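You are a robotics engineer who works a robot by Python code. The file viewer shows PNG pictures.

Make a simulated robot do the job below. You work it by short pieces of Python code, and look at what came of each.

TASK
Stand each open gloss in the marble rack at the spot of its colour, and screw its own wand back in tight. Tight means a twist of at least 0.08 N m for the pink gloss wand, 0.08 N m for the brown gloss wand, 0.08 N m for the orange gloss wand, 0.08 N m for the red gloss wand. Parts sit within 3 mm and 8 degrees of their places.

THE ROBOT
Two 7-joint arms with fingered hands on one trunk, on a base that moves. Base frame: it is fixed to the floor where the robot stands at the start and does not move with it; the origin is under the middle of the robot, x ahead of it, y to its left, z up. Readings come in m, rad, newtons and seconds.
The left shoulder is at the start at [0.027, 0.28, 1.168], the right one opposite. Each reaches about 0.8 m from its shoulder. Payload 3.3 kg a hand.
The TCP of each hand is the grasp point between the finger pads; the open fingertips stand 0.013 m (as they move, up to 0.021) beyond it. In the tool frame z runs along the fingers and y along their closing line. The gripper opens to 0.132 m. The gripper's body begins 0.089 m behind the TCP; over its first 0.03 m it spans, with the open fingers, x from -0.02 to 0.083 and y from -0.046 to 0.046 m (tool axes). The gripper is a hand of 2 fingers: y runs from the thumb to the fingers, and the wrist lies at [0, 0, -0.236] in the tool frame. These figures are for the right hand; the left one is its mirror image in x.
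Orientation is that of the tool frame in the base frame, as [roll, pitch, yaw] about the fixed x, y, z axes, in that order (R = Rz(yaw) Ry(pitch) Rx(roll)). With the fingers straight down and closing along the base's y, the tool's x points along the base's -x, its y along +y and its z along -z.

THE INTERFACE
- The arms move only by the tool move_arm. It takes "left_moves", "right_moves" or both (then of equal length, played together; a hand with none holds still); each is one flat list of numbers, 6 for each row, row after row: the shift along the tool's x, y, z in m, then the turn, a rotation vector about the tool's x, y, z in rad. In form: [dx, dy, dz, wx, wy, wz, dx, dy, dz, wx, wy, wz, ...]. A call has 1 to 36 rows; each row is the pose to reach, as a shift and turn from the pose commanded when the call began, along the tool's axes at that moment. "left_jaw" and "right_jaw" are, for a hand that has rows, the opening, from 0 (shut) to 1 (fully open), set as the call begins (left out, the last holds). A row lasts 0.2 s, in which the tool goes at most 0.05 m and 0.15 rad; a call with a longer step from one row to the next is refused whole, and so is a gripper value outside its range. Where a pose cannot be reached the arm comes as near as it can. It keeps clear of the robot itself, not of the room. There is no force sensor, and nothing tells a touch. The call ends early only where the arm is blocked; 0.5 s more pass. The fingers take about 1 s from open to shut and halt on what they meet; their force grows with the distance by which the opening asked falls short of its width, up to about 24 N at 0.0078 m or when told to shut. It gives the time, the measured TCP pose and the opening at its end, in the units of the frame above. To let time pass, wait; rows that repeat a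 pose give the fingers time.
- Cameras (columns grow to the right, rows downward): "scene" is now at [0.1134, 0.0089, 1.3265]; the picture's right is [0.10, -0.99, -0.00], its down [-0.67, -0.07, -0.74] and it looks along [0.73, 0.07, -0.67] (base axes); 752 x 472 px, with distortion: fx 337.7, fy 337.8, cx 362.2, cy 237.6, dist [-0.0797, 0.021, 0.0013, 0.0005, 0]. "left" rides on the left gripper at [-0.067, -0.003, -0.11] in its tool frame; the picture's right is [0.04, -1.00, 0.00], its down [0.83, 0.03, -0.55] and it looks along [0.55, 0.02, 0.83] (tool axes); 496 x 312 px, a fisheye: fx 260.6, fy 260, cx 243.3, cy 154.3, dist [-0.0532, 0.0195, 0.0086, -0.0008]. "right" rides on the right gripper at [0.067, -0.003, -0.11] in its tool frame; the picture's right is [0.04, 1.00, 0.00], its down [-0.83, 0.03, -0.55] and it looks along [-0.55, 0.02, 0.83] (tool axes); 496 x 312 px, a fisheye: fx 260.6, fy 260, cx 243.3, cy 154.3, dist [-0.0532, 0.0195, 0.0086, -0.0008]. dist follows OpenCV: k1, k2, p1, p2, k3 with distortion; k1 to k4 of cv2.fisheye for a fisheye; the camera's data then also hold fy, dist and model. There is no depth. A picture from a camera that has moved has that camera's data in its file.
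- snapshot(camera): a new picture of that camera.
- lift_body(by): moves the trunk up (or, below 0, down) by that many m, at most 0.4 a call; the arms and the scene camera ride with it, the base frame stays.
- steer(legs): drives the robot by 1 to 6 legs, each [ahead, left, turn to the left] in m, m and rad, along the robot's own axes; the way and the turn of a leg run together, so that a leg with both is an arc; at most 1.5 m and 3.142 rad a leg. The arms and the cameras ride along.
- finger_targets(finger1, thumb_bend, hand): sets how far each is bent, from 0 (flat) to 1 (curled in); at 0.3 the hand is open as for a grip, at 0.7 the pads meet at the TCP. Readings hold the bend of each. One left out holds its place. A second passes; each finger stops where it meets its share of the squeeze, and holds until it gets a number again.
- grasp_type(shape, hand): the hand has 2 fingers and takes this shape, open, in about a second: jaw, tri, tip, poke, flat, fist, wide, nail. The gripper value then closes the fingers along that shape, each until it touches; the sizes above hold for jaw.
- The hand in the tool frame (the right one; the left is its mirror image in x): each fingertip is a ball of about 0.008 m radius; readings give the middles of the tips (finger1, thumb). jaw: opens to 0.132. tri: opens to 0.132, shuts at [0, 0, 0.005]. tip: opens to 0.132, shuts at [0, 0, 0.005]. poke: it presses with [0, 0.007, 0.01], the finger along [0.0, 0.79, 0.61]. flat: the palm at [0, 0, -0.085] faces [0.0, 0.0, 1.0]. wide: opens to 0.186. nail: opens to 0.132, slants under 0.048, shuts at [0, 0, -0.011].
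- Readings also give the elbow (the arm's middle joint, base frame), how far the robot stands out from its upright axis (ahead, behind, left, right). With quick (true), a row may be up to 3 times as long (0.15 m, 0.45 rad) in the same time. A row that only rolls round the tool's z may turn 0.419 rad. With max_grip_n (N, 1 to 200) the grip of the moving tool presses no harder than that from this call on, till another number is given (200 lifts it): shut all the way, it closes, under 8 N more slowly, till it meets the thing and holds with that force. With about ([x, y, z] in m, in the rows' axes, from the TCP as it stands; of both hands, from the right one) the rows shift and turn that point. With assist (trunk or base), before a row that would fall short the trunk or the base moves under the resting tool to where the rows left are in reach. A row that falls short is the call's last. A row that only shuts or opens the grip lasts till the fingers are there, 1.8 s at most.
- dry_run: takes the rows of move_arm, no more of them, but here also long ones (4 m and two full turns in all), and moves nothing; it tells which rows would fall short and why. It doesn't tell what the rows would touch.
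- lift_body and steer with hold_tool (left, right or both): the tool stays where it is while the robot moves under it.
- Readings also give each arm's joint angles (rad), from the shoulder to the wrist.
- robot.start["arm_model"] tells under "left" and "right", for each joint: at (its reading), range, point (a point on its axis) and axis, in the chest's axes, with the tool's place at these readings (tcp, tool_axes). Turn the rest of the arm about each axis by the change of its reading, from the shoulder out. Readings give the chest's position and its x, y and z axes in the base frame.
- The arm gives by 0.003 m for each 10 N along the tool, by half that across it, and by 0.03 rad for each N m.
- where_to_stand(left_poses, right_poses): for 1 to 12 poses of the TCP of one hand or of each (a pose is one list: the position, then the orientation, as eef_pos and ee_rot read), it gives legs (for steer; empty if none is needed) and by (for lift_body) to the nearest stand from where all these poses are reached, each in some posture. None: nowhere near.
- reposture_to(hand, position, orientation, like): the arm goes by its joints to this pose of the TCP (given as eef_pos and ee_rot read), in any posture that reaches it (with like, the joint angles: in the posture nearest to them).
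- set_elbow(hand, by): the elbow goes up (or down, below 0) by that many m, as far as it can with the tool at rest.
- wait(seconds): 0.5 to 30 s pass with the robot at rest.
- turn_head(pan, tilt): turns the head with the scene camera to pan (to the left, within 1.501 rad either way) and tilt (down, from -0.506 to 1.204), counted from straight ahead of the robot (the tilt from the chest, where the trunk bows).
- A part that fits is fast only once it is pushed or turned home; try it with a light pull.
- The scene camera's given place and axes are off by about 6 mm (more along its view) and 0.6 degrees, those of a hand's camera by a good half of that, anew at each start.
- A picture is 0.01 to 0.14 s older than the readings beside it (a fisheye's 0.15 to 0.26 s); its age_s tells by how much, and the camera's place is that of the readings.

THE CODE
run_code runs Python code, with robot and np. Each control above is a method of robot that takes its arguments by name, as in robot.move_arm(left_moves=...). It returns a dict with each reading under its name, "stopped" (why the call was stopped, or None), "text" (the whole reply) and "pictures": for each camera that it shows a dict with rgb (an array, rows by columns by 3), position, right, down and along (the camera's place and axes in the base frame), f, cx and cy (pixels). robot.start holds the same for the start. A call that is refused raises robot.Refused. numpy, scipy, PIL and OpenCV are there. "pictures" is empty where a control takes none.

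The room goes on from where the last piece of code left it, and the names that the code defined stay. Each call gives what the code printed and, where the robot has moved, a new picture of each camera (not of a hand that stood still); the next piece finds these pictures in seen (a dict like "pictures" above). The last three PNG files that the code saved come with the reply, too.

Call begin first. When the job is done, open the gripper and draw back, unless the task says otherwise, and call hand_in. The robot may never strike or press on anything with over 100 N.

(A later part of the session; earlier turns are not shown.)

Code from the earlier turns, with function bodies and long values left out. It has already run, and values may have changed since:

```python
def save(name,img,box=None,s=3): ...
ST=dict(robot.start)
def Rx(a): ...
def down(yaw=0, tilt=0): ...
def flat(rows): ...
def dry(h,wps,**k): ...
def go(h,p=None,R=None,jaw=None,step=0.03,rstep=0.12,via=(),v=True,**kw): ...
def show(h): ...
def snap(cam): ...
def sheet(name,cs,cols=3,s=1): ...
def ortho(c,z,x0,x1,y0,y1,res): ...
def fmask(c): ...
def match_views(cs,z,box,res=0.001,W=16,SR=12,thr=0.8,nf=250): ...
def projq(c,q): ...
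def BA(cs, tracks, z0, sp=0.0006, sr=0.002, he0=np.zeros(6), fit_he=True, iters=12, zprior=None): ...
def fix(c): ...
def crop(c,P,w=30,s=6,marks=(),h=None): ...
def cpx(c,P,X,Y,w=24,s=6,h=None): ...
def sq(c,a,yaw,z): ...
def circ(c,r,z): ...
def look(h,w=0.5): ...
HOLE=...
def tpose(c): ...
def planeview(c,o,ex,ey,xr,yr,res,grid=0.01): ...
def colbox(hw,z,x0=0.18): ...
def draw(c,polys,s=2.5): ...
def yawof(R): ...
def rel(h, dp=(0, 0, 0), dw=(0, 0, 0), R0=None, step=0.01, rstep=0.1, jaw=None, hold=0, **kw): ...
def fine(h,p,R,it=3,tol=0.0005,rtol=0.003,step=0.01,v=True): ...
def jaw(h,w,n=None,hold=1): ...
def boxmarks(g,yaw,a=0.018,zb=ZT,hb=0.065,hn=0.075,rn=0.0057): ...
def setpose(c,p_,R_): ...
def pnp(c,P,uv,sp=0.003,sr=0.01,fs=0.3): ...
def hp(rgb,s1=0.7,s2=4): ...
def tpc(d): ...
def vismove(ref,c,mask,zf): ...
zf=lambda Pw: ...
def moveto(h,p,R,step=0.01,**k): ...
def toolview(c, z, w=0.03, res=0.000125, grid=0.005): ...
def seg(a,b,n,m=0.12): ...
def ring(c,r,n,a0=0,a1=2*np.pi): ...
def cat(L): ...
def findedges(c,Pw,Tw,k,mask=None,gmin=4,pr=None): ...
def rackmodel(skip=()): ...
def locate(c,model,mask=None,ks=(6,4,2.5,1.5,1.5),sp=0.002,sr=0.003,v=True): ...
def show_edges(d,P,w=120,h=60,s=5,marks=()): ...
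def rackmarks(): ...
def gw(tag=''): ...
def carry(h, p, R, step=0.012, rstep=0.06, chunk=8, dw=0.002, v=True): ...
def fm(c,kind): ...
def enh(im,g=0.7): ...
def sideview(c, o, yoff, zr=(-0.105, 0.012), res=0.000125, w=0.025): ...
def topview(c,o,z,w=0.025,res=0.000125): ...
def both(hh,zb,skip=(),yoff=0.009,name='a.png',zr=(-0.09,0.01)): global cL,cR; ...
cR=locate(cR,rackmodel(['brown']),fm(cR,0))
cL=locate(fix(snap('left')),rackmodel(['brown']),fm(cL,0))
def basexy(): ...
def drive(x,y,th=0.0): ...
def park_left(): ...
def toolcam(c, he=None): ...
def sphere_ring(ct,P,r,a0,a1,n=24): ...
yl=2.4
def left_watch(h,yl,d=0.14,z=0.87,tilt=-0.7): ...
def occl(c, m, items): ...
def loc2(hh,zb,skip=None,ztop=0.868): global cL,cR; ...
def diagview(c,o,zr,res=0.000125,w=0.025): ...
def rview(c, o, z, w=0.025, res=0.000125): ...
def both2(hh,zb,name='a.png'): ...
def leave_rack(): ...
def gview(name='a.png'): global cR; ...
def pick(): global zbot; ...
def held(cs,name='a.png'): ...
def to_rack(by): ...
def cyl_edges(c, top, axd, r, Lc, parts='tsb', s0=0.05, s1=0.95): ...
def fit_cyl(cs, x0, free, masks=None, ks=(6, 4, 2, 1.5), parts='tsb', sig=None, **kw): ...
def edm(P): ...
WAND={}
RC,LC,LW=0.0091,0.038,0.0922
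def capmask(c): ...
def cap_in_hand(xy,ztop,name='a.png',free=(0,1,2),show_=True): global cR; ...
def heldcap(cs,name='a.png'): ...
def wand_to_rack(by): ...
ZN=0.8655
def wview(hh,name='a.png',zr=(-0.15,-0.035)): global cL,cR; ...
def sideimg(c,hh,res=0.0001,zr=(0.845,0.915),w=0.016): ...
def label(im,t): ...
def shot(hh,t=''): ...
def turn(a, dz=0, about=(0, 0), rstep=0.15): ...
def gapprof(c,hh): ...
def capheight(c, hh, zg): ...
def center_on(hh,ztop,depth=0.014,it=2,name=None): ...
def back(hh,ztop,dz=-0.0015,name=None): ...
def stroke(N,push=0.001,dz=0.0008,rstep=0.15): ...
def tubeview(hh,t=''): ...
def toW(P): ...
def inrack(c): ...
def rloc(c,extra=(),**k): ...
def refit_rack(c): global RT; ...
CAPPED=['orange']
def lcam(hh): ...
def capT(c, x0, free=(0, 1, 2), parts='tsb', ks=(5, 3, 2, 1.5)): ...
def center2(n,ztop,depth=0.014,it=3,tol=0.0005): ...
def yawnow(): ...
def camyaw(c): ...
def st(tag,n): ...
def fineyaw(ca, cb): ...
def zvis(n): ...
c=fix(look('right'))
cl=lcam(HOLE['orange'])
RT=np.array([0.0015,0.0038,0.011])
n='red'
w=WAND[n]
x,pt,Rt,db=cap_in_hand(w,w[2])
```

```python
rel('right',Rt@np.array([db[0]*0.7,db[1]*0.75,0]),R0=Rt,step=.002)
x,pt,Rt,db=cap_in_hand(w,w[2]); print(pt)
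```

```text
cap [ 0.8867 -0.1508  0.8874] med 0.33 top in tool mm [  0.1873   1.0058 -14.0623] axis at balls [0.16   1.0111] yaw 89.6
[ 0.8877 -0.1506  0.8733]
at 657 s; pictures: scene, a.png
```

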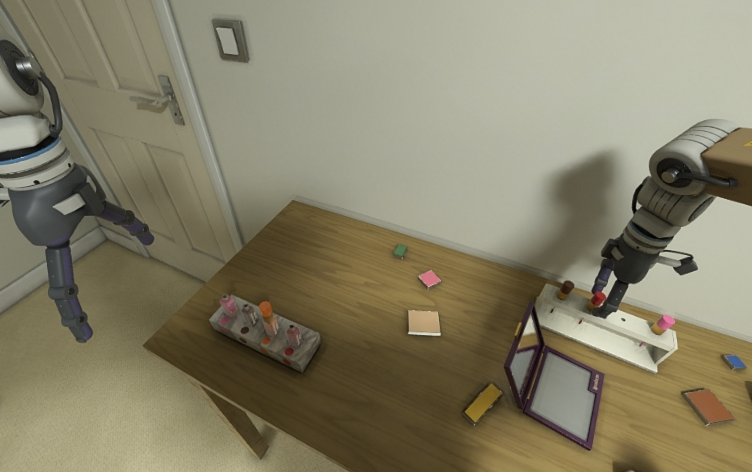

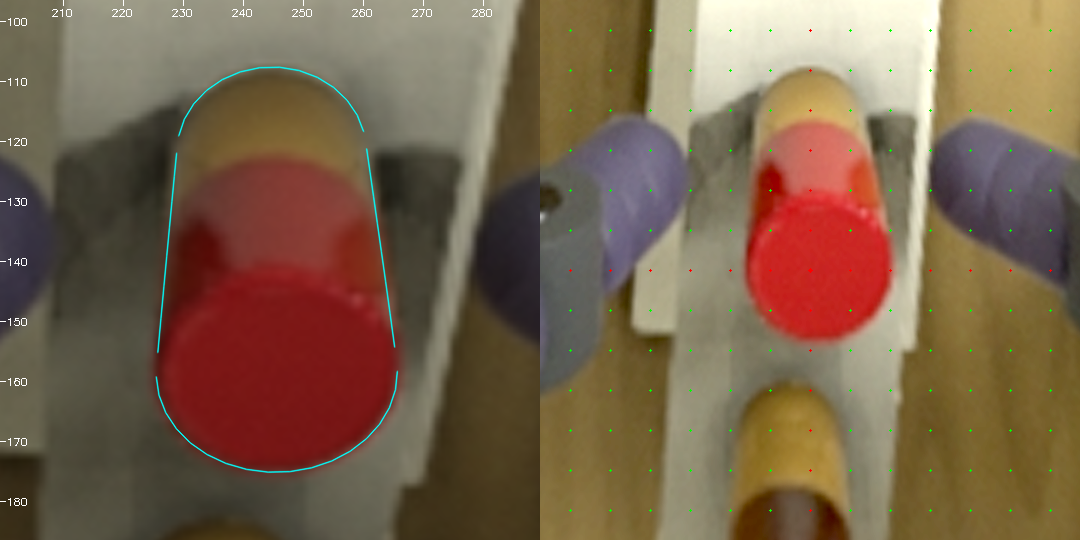

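```python
rel('right',Rt@np.array([db[0]*0.5,db[1]*0.8,0]),R0=Rt,step=.002)
x,pt,Rt,db=cap_in_hand(w,w[2],show_=False)
assert np.hypot(*db[:2])<0.0009
ztc=(Rt.T@(x[:3]-pt))[2]; print(ztc)
jaw('right',0.024); jaw('right',0,6); E=[fix(look('right'))]
rel('right',[0,0,0.006],step=0.002); E.append(fix(look('right'))); print(ST['right_gripper_width'])
heldcap(E)
```

```text
cap [ 0.887  -0.1511  0.8863] med 0.26 top in tool mm [ -0.0701   0.0614 -14.308 ] axis at balls [-0.1092  0.059 ] yaw 89.6
-0.014308027201972866
width 0.0231 [[0.0, 0.0172, 0.0055], [0.0003, -0.0205, 0.0044]]
width 0.0155 [[0.0002, 0.0145, 0.0049], [0.0007, -0.0148, 0.0053]]
0.0156
at 662 s; pictures: scene, right, a.png
```

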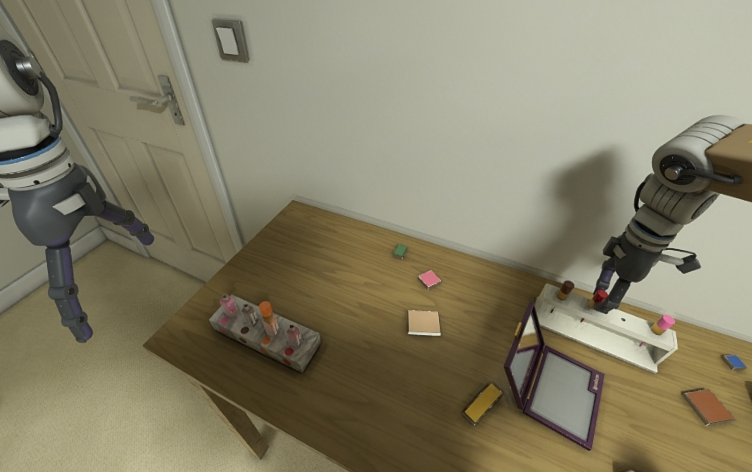

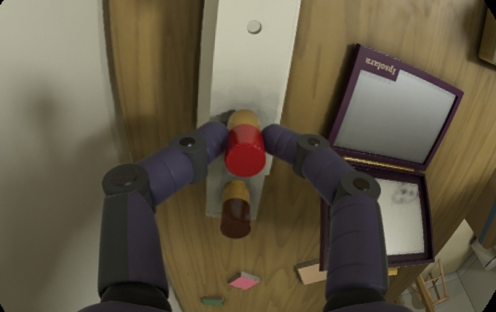

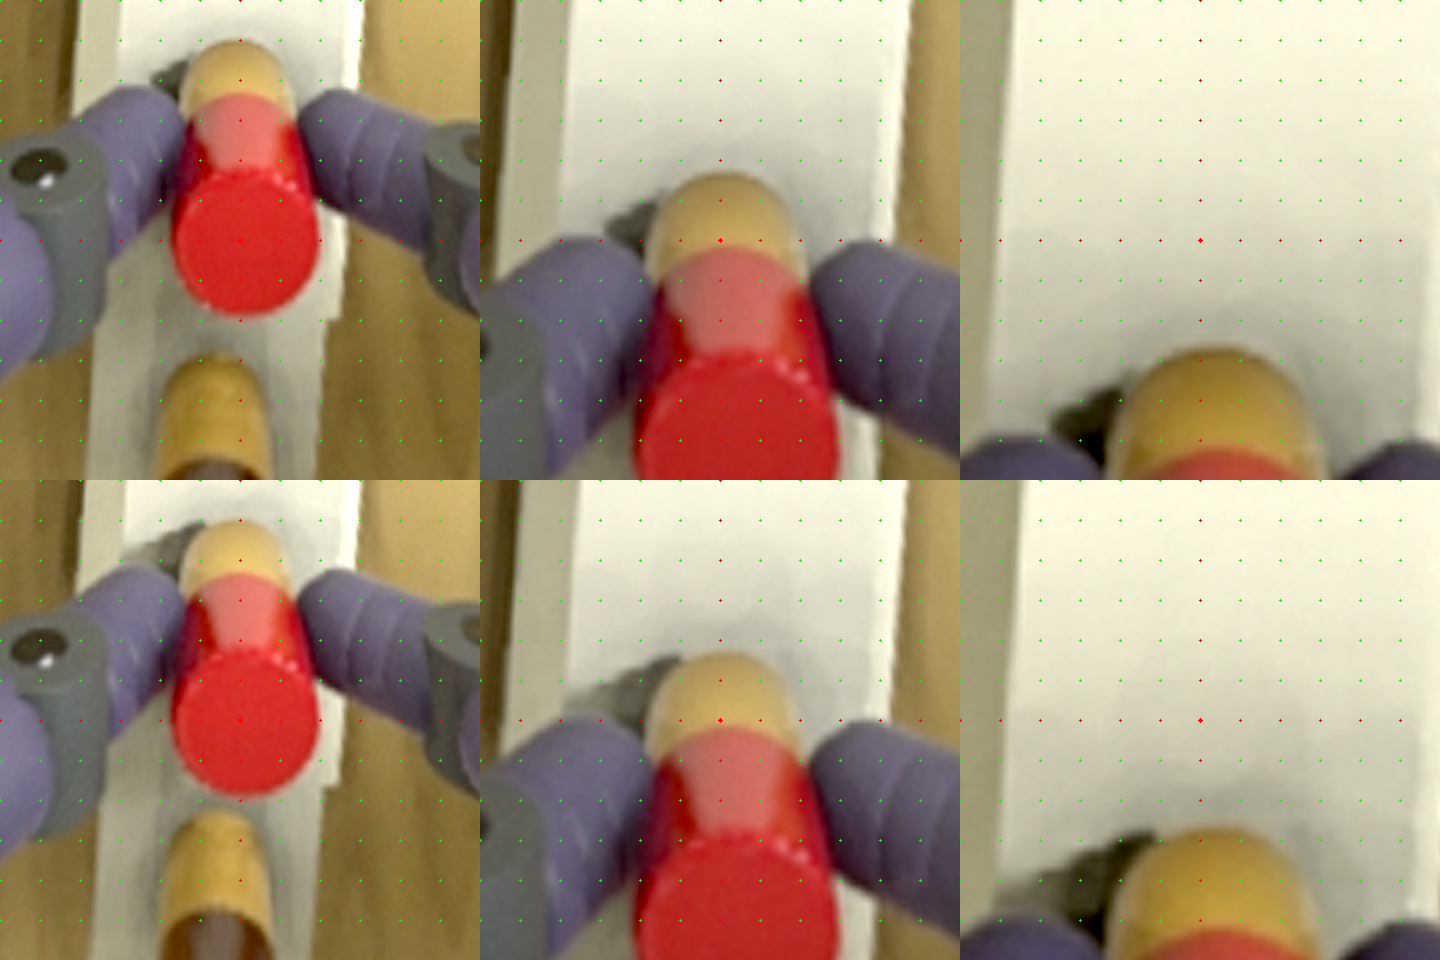

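```python
rel('right',[0,0,0.07],step=0.004); E=[E[-1],fix(look('right'))]; show('right')
heldcap(E)
```

```text
right p [ 0.8867 -0.151   0.9493] z [-0.0006  0.     -1.    ] yaw 1.563 w 0.0156 q [1.939, 0.66, -2.192, 1.098, -1.332, 0.421, -0.712] t 666.8
at 667 s; pictures: scene, right, a.png
```

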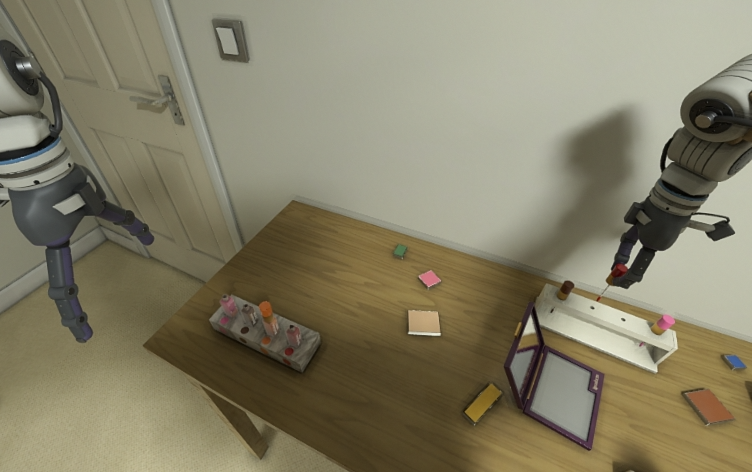

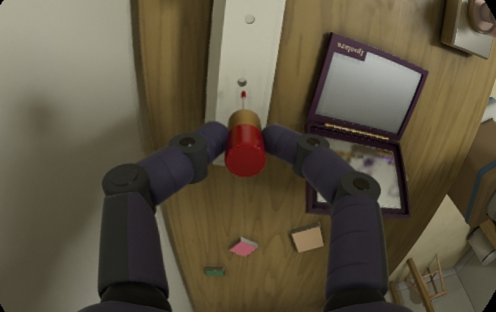

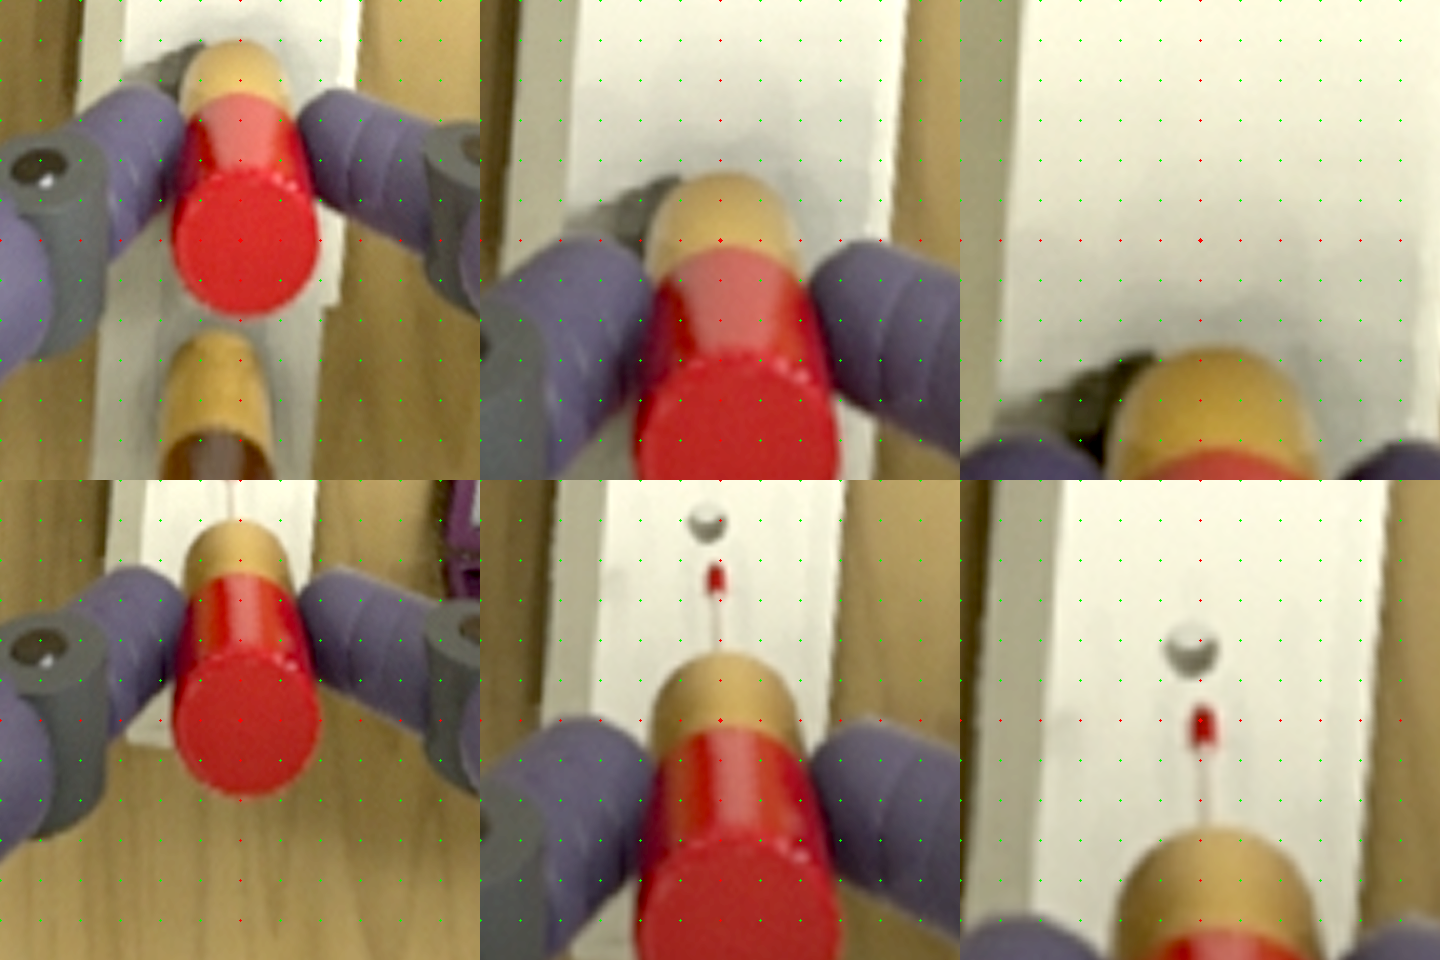

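```python
E=wand_to_rack(0.55); heldcap(E); print(ST['right_gripper_width']); show('right'); show('left')
```

```text
right p [0.7855 0.0554 1.0163] z [-0.005   0.0021 -1.    ] yaw 2.017 w 0.0157 q [2.103, 0.209, -2.126, 1.283, -1.297, 0.604, -0.553] t 674.7
base [0.1578, 0.1973, 0.005] [0.527, 0.31, 0.514, 0.391] w 0.0157
base [0.129, 0.5515, -0.012] [0.527, 0.309, 0.514, 0.391] w 0.0157
0.0157
right p [0.5968 0.3489 1.0156] z [-0.0055  0.0031 -1.    ] yaw 1.557 w 0.0157 q [2.105, 0.211, -2.126, 1.285, -1.295, 0.602, -0.553] t 680.6
left p [0.4973 0.8579 1.0627] z [-0.0006 -0.001  -1.    ] yaw 1.555 w 0.1319 q [2.466, 0.654, -2.204, 1.944, -1.295, 0.599, -0.422] t 680.6
at 681 s; pictures: scene, right, left, a.png
```

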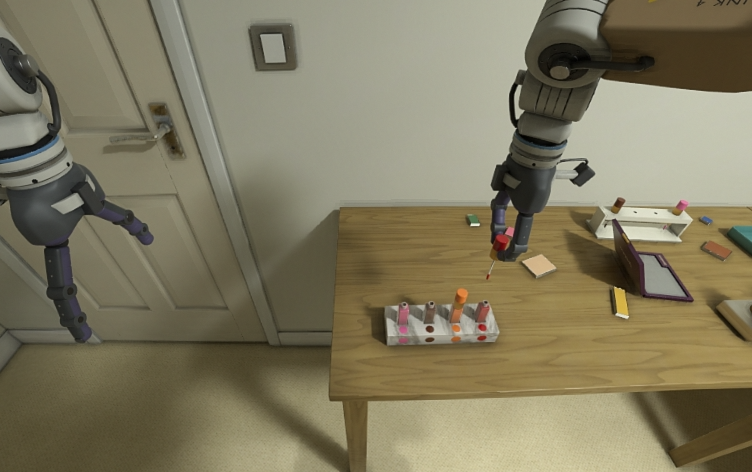

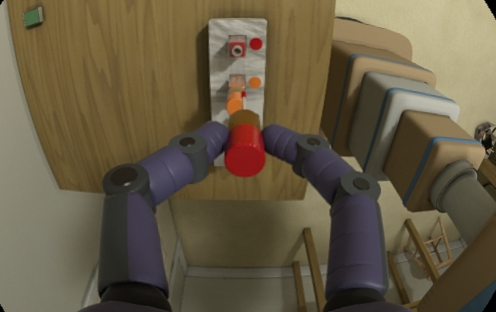

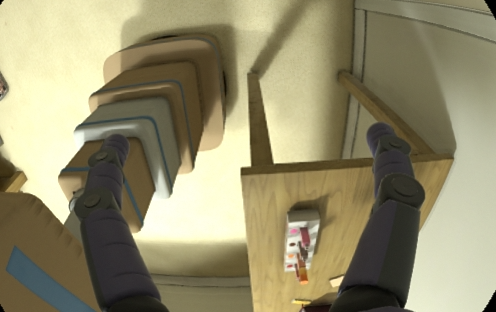

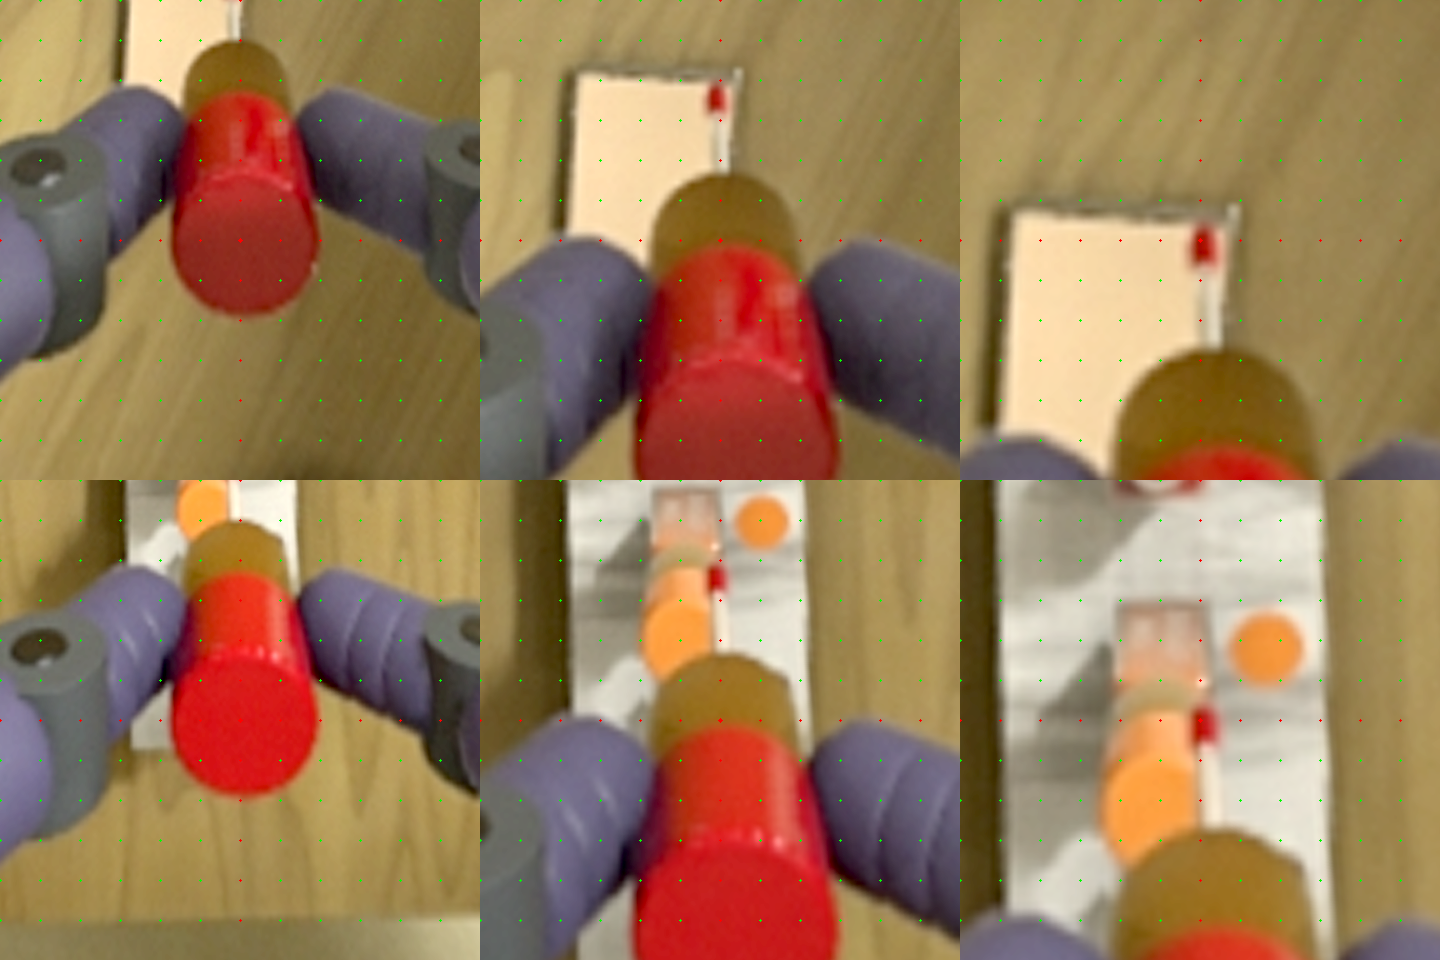

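```python
def wview(hh,name='a.png',zr=(-0.15,-0.035)):
    global cR,cL
    cR=fix(look('right')); cL=fix(snap('left')); pt,Rt=tpc(cR)
    ex=[(hh,0.012,pt[2]-ztc-LC,pt[2]-ztc)]
    cR=rloc(cR,extra=ex); cL=rloc(cL,extra=ex); pt,Rt=tpc(cR)
    a,e=diagview(cL,hh,zr,w=0.02); a=a[:920,:320]; a=np.vstack([a,np.zeros((920-len(a),320,3),np.uint8)])
    zt=pt[2]-ztc
    T=[enh(rview(cR,hh,z,w=0.0144,res=0.0000625)[:460,:460]) for z in (zt,zt-LC,zt-LW+0.004,ZN)]
    save(name,np.hstack([a,np.vstack(T[:2]),np.vstack(T[2:])]),None,1.04)
    print('e',e,'| tcp-hole',(pt-hh)*1000,'cap top z %.4f tip above neck %.1f'%(zt,(zt-LW-ZN)*1000),'z axis',Rt[:,2],'yaw',np.degrees(yawof(Rt)).round(1),ST['right_gripper_width']); return pt,Rt
h=HOLE[n]; hw=toW(h); ztip=ztc+LW
carry('right',[hw[0],hw[1],ZN+0.035+ztip],down(np.pi/2))
print(refit_rack(fix(look('right'))))
left_watch(hw,yl,z=0.885)
moveto('right',[hw[0],hw[1],ZN+0.009+ztip],down(np.pi/2),step=0.005)
pt,Rt=wview(h)
```

```text
right p [0.6023 0.3301 0.977 ] z [ 0.0006  0.001  -1.    ] yaw 1.578 w 0.0157 q [2.03, 0.264, -2.147, 1.311, -1.236, 0.52, -0.574] t 681.8
(array([0.0026, 0.0028, 0.0096]), np.float64(0.0006102265093781423))
left p [0.4997 0.4239 0.884 ] z [ 0.477  -0.4386 -0.7616] yaw 2.395 w 0.1319 q [1.646, -0.286, -1.981, 1.662, -0.852, -0.642, 1.108] t 687.0
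e [-0.6896 -0.7242  0.    ] | tcp-hole [ -0.4063   3.0877 136.6822] cap top z 0.9660 tip above neck 8.3 z axis [-0.0035 -0.0026 -1.    ] yaw 89.3 0.0161
at 690 s; pictures: scene, right, left, a.png
```

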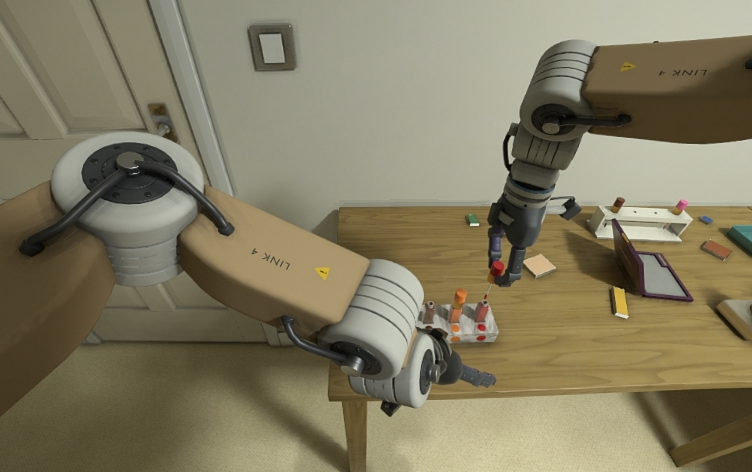

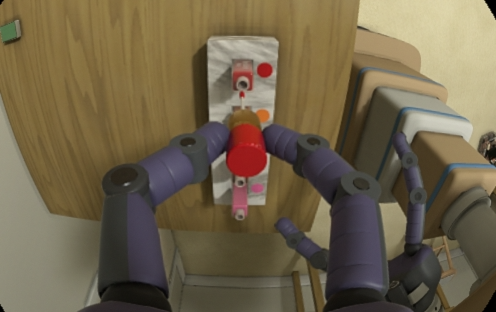

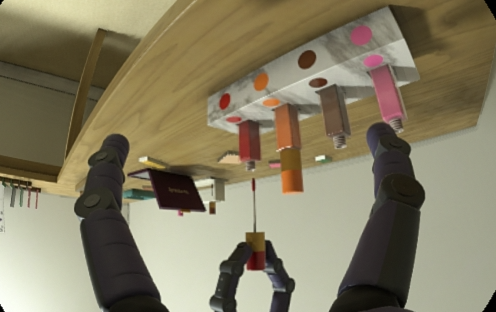

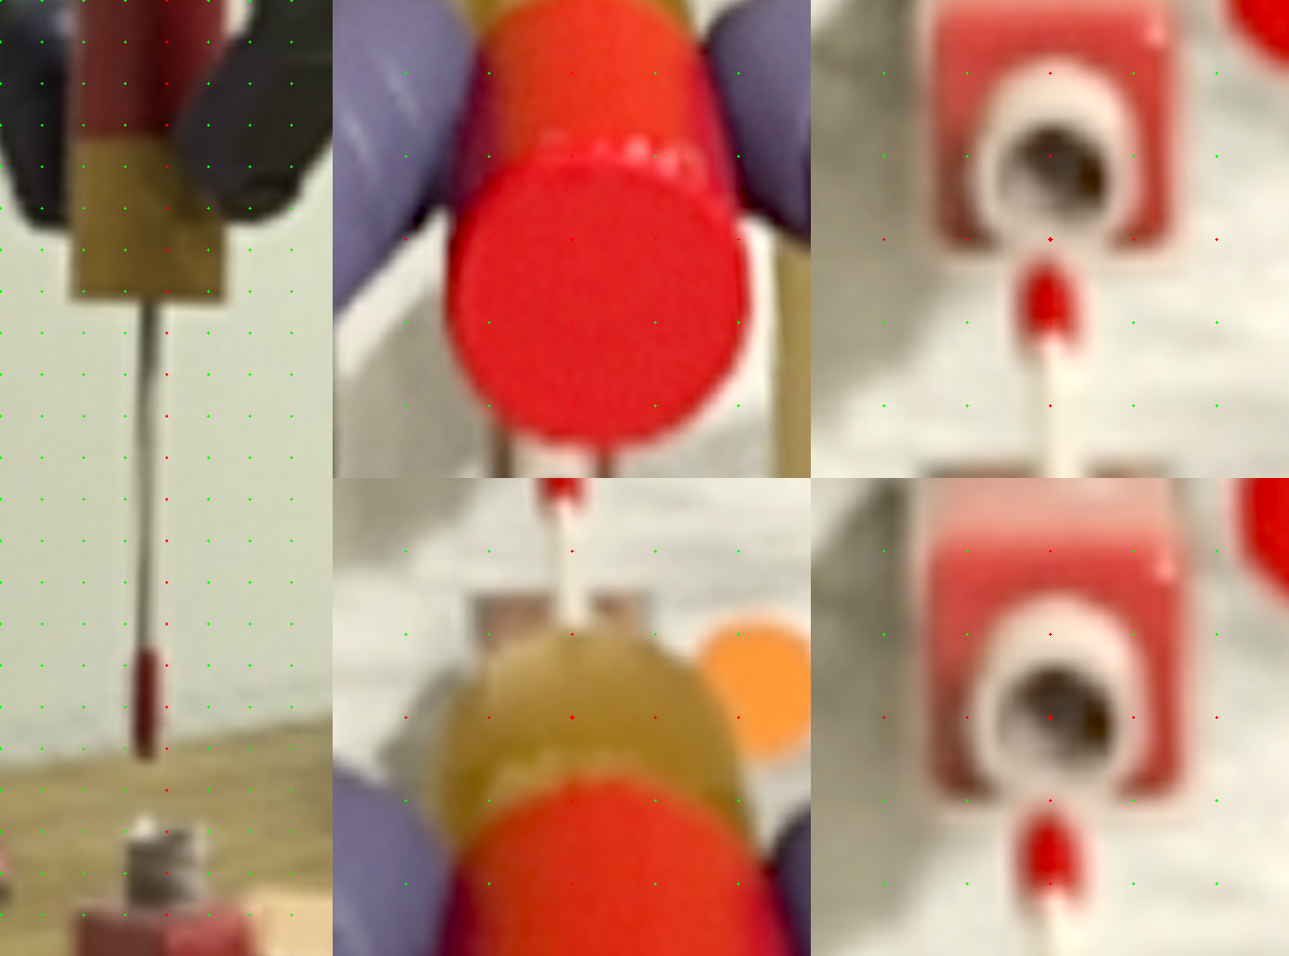

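```python
rel('right',[0.0,-0.0027,-0.003],step=0.002); pt,Rt=wview(h)
```

```text
e [-0.6901 -0.7237  0.    ] | tcp-hole [ -0.7144   0.1088 133.2524] cap top z 0.9626 tip above neck 4.9 z axis [-0.0033 -0.0026 -1.    ] yaw 89.3 0.0161
at 692 s; pictures: scene, right, a.png
```

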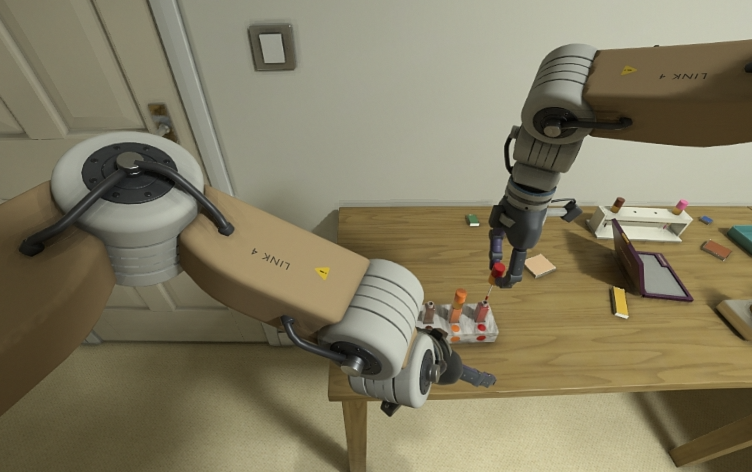

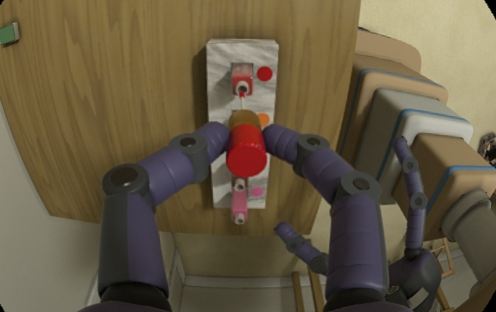

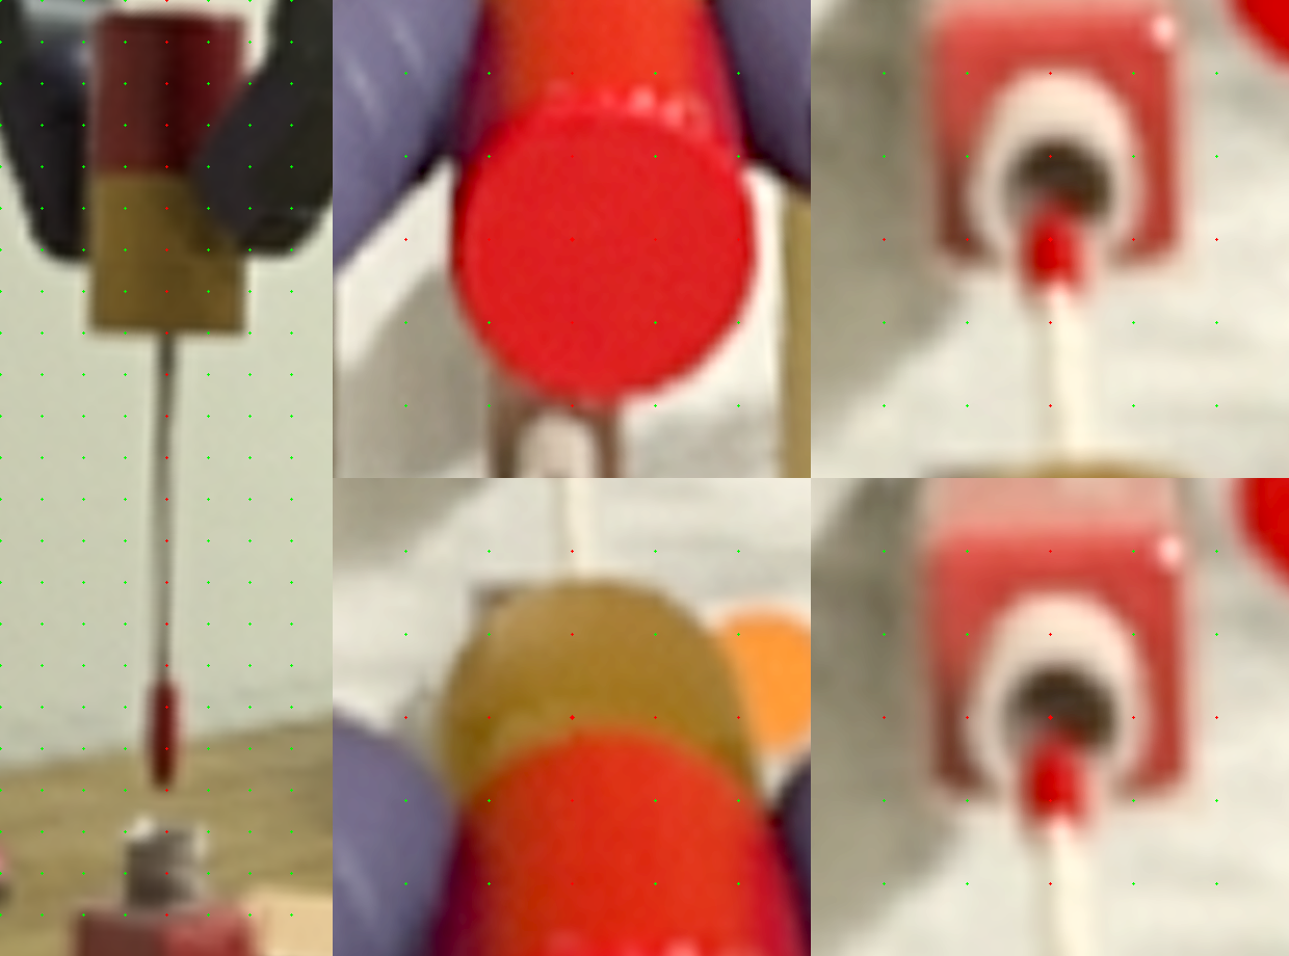

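```python
rel('right',[0.0,0.0,-0.016],step=0.002); pt,Rt=wview(h)
```

```text
e [-0.6896 -0.7242  0.    ] | tcp-hole [ -0.8625   0.0901 117.9753] cap top z 0.9473 tip above neck -10.4 z axis [-0.0019 -0.0019 -1.    ] yaw 89.3 0.0161
at 694 s; pictures: scene, right, a.png
```

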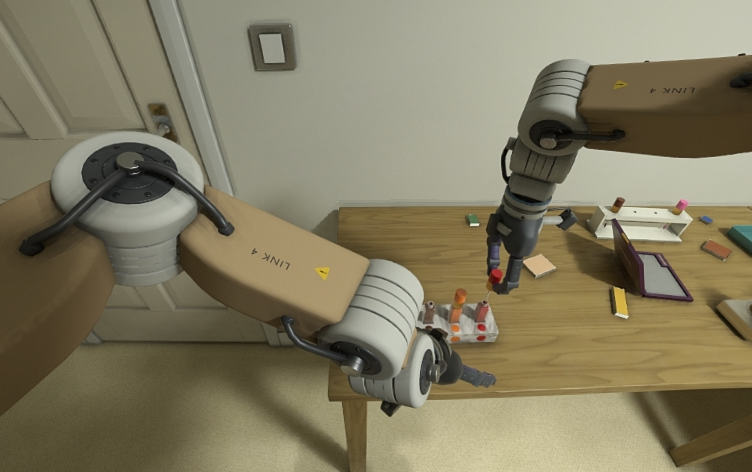

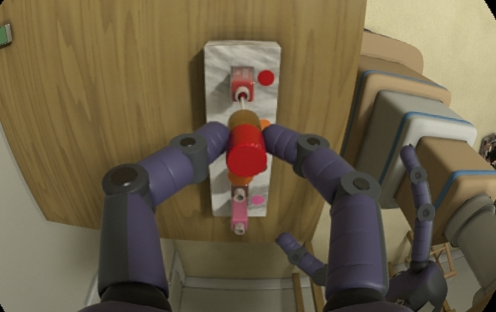

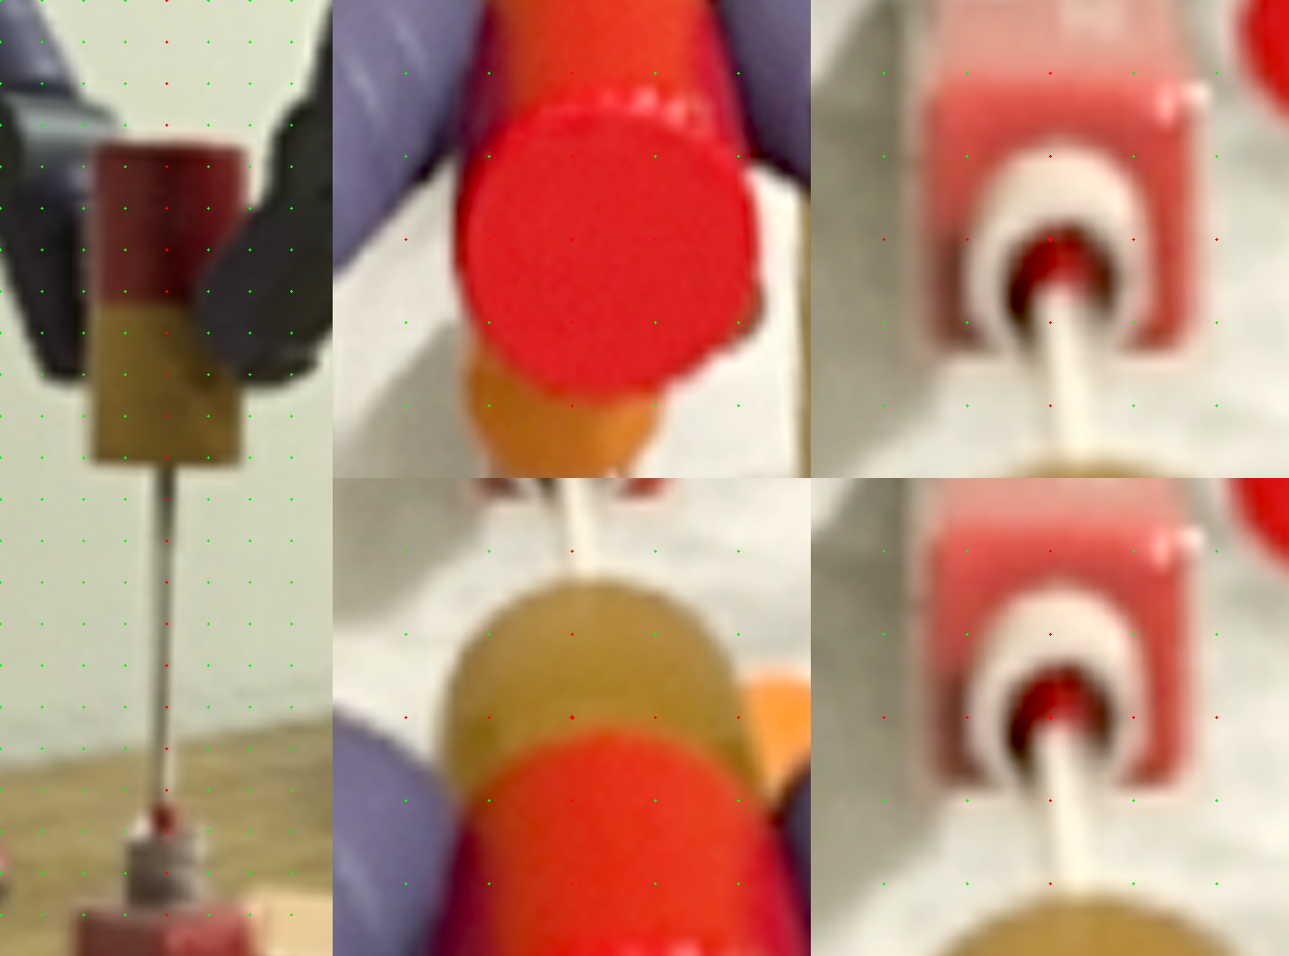

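```python
rel('right',[0.0011,-0.0002,-0.041],step=0.003); pt,Rt=wview(h,zr=(-0.12,-0.005))
```

```text
e [-0.6897 -0.7241  0.    ] | tcp-hole [ 0.5554 -0.1227 76.7912] cap top z 0.9061 tip above neck -51.6 z axis [-0.0032 -0.0032 -1.    ] yaw 89.3 0.0161
at 698 s; pictures: scene, right, a.png
```

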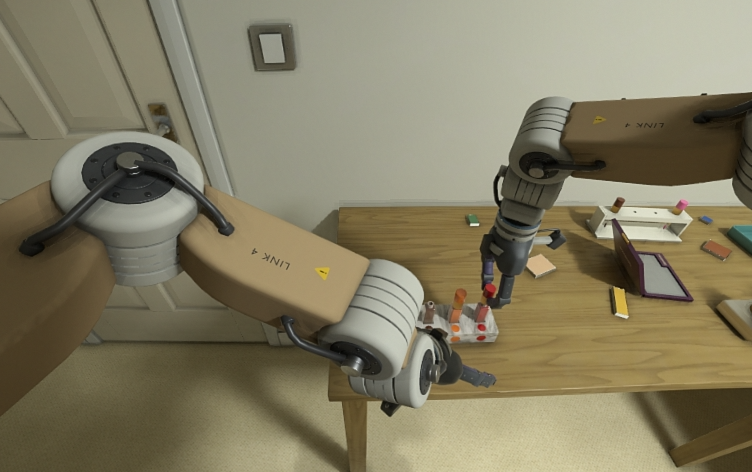

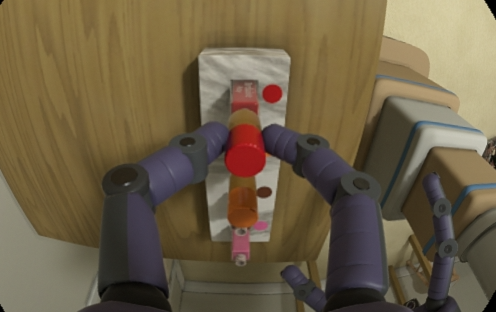

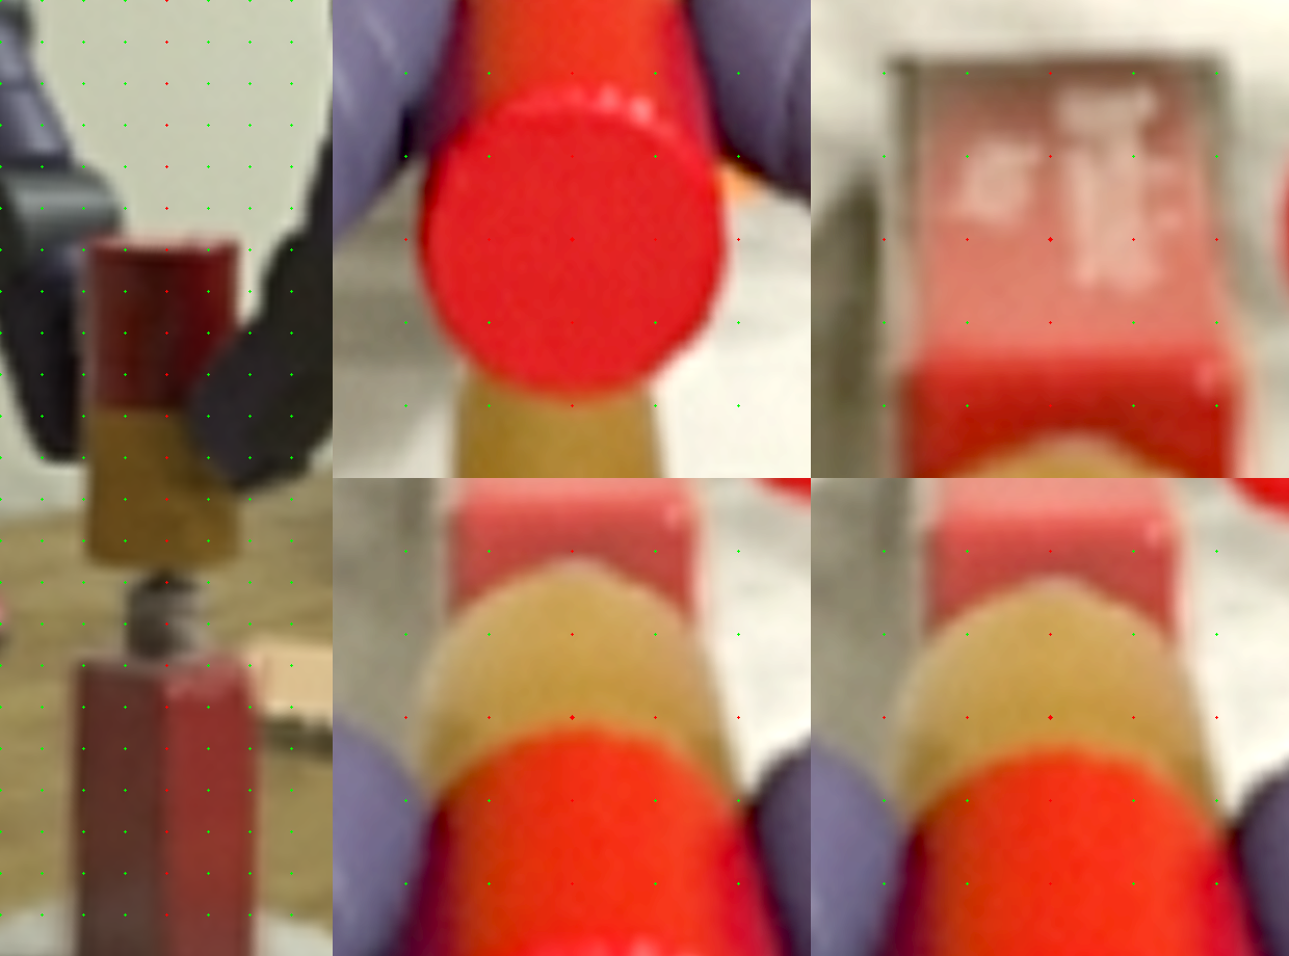

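```python
ims=[]
for i in range(4):
    rel('right',[0,0,-0.002],step=0.002); ims.append(shot(h,str(i))); print(zvis(n)[:2],ST['right_gripper_width'])
save('a.png',np.hstack(ims),None,1)
```

```text
(np.float64(0.8902400329625741), np.float64(0.8906537736469133)) 0.0161
(np.float64(0.8878417173768329), np.float64(0.8894528308972949)) 0.0161
(np.float64(0.8859821464049271), np.float64(0.8868565530595318)) 0.0161
(np.float64(0.8851470587149172), np.float64(0.8859560726153106)) 0.0162
at 704 s; pictures: scene, right, a.png
```

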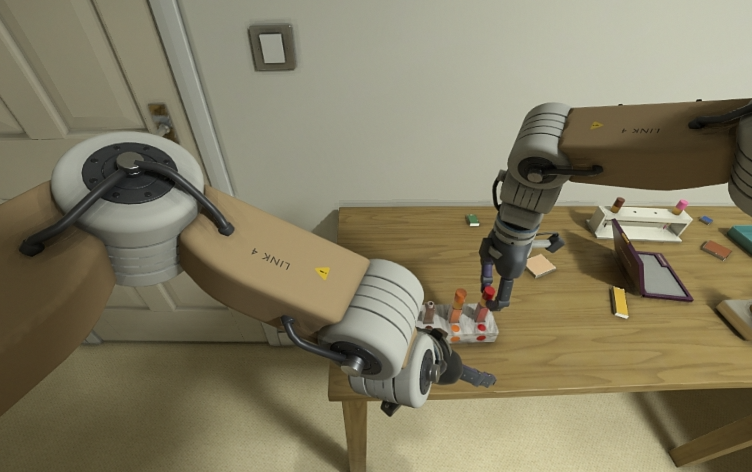

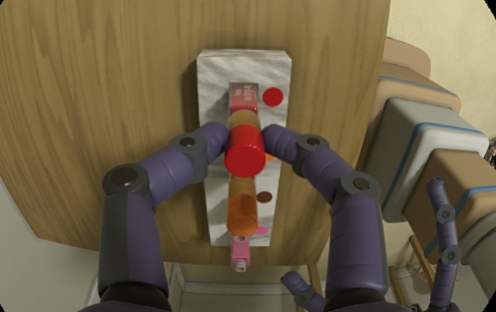

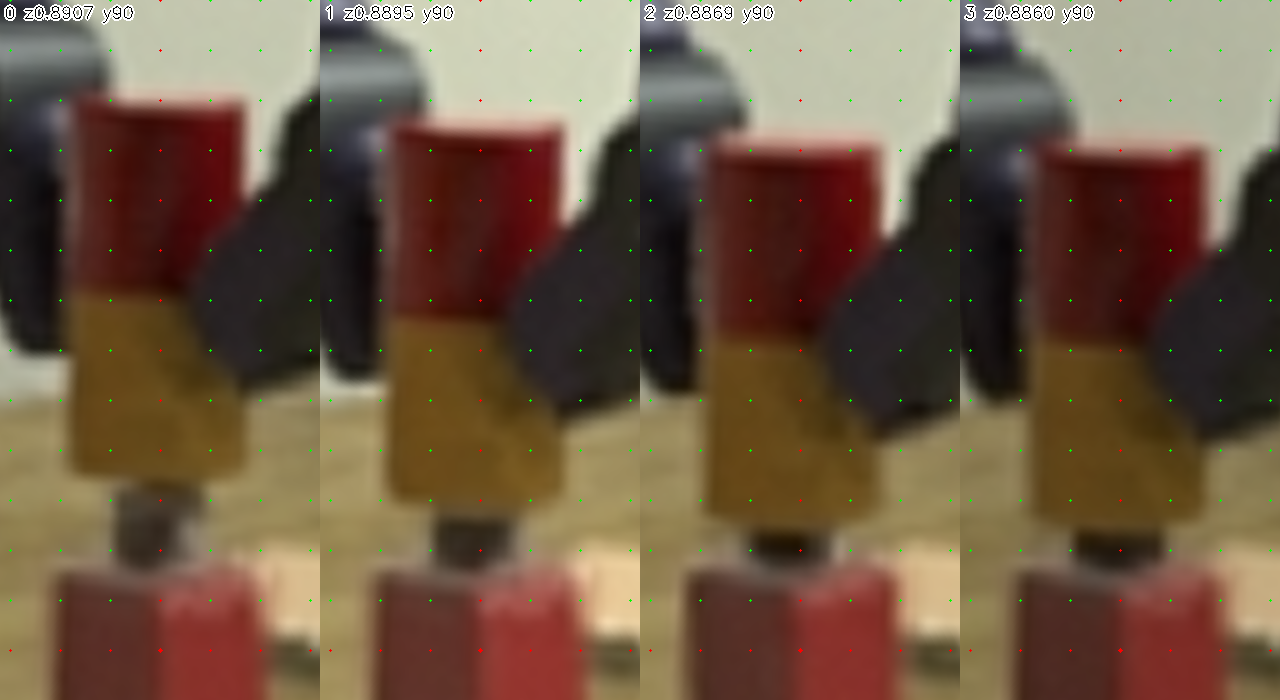

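```python
YA=np.radians(150); YB=np.radians(30)
t0,med,im=capT(fix(look('right')),[0,0,ztc]); print(t0*1000)
turn(np.radians(30),0.0002); s1=shot(h,'a'); c1=fix(snap('right'))
turn(np.radians(30),0.0002); s2=shot(h,'b'); c2=fix(snap('right')); gw('end')
save('a.png',np.hstack([s1,s2]),None,1)
save('b.png',snap('left')['rgb'][::-1,::-1],None,2.5)
```

```text
[ -0.0633   0.5026 -15.4751]
end 707.6 0.0163 [[-0.0005, 0.0154, 0.0049], [0.0001, -0.0155, 0.0038]] [0.66, 0.65]
at 708 s; pictures: scene, right, a.png, b.png
```

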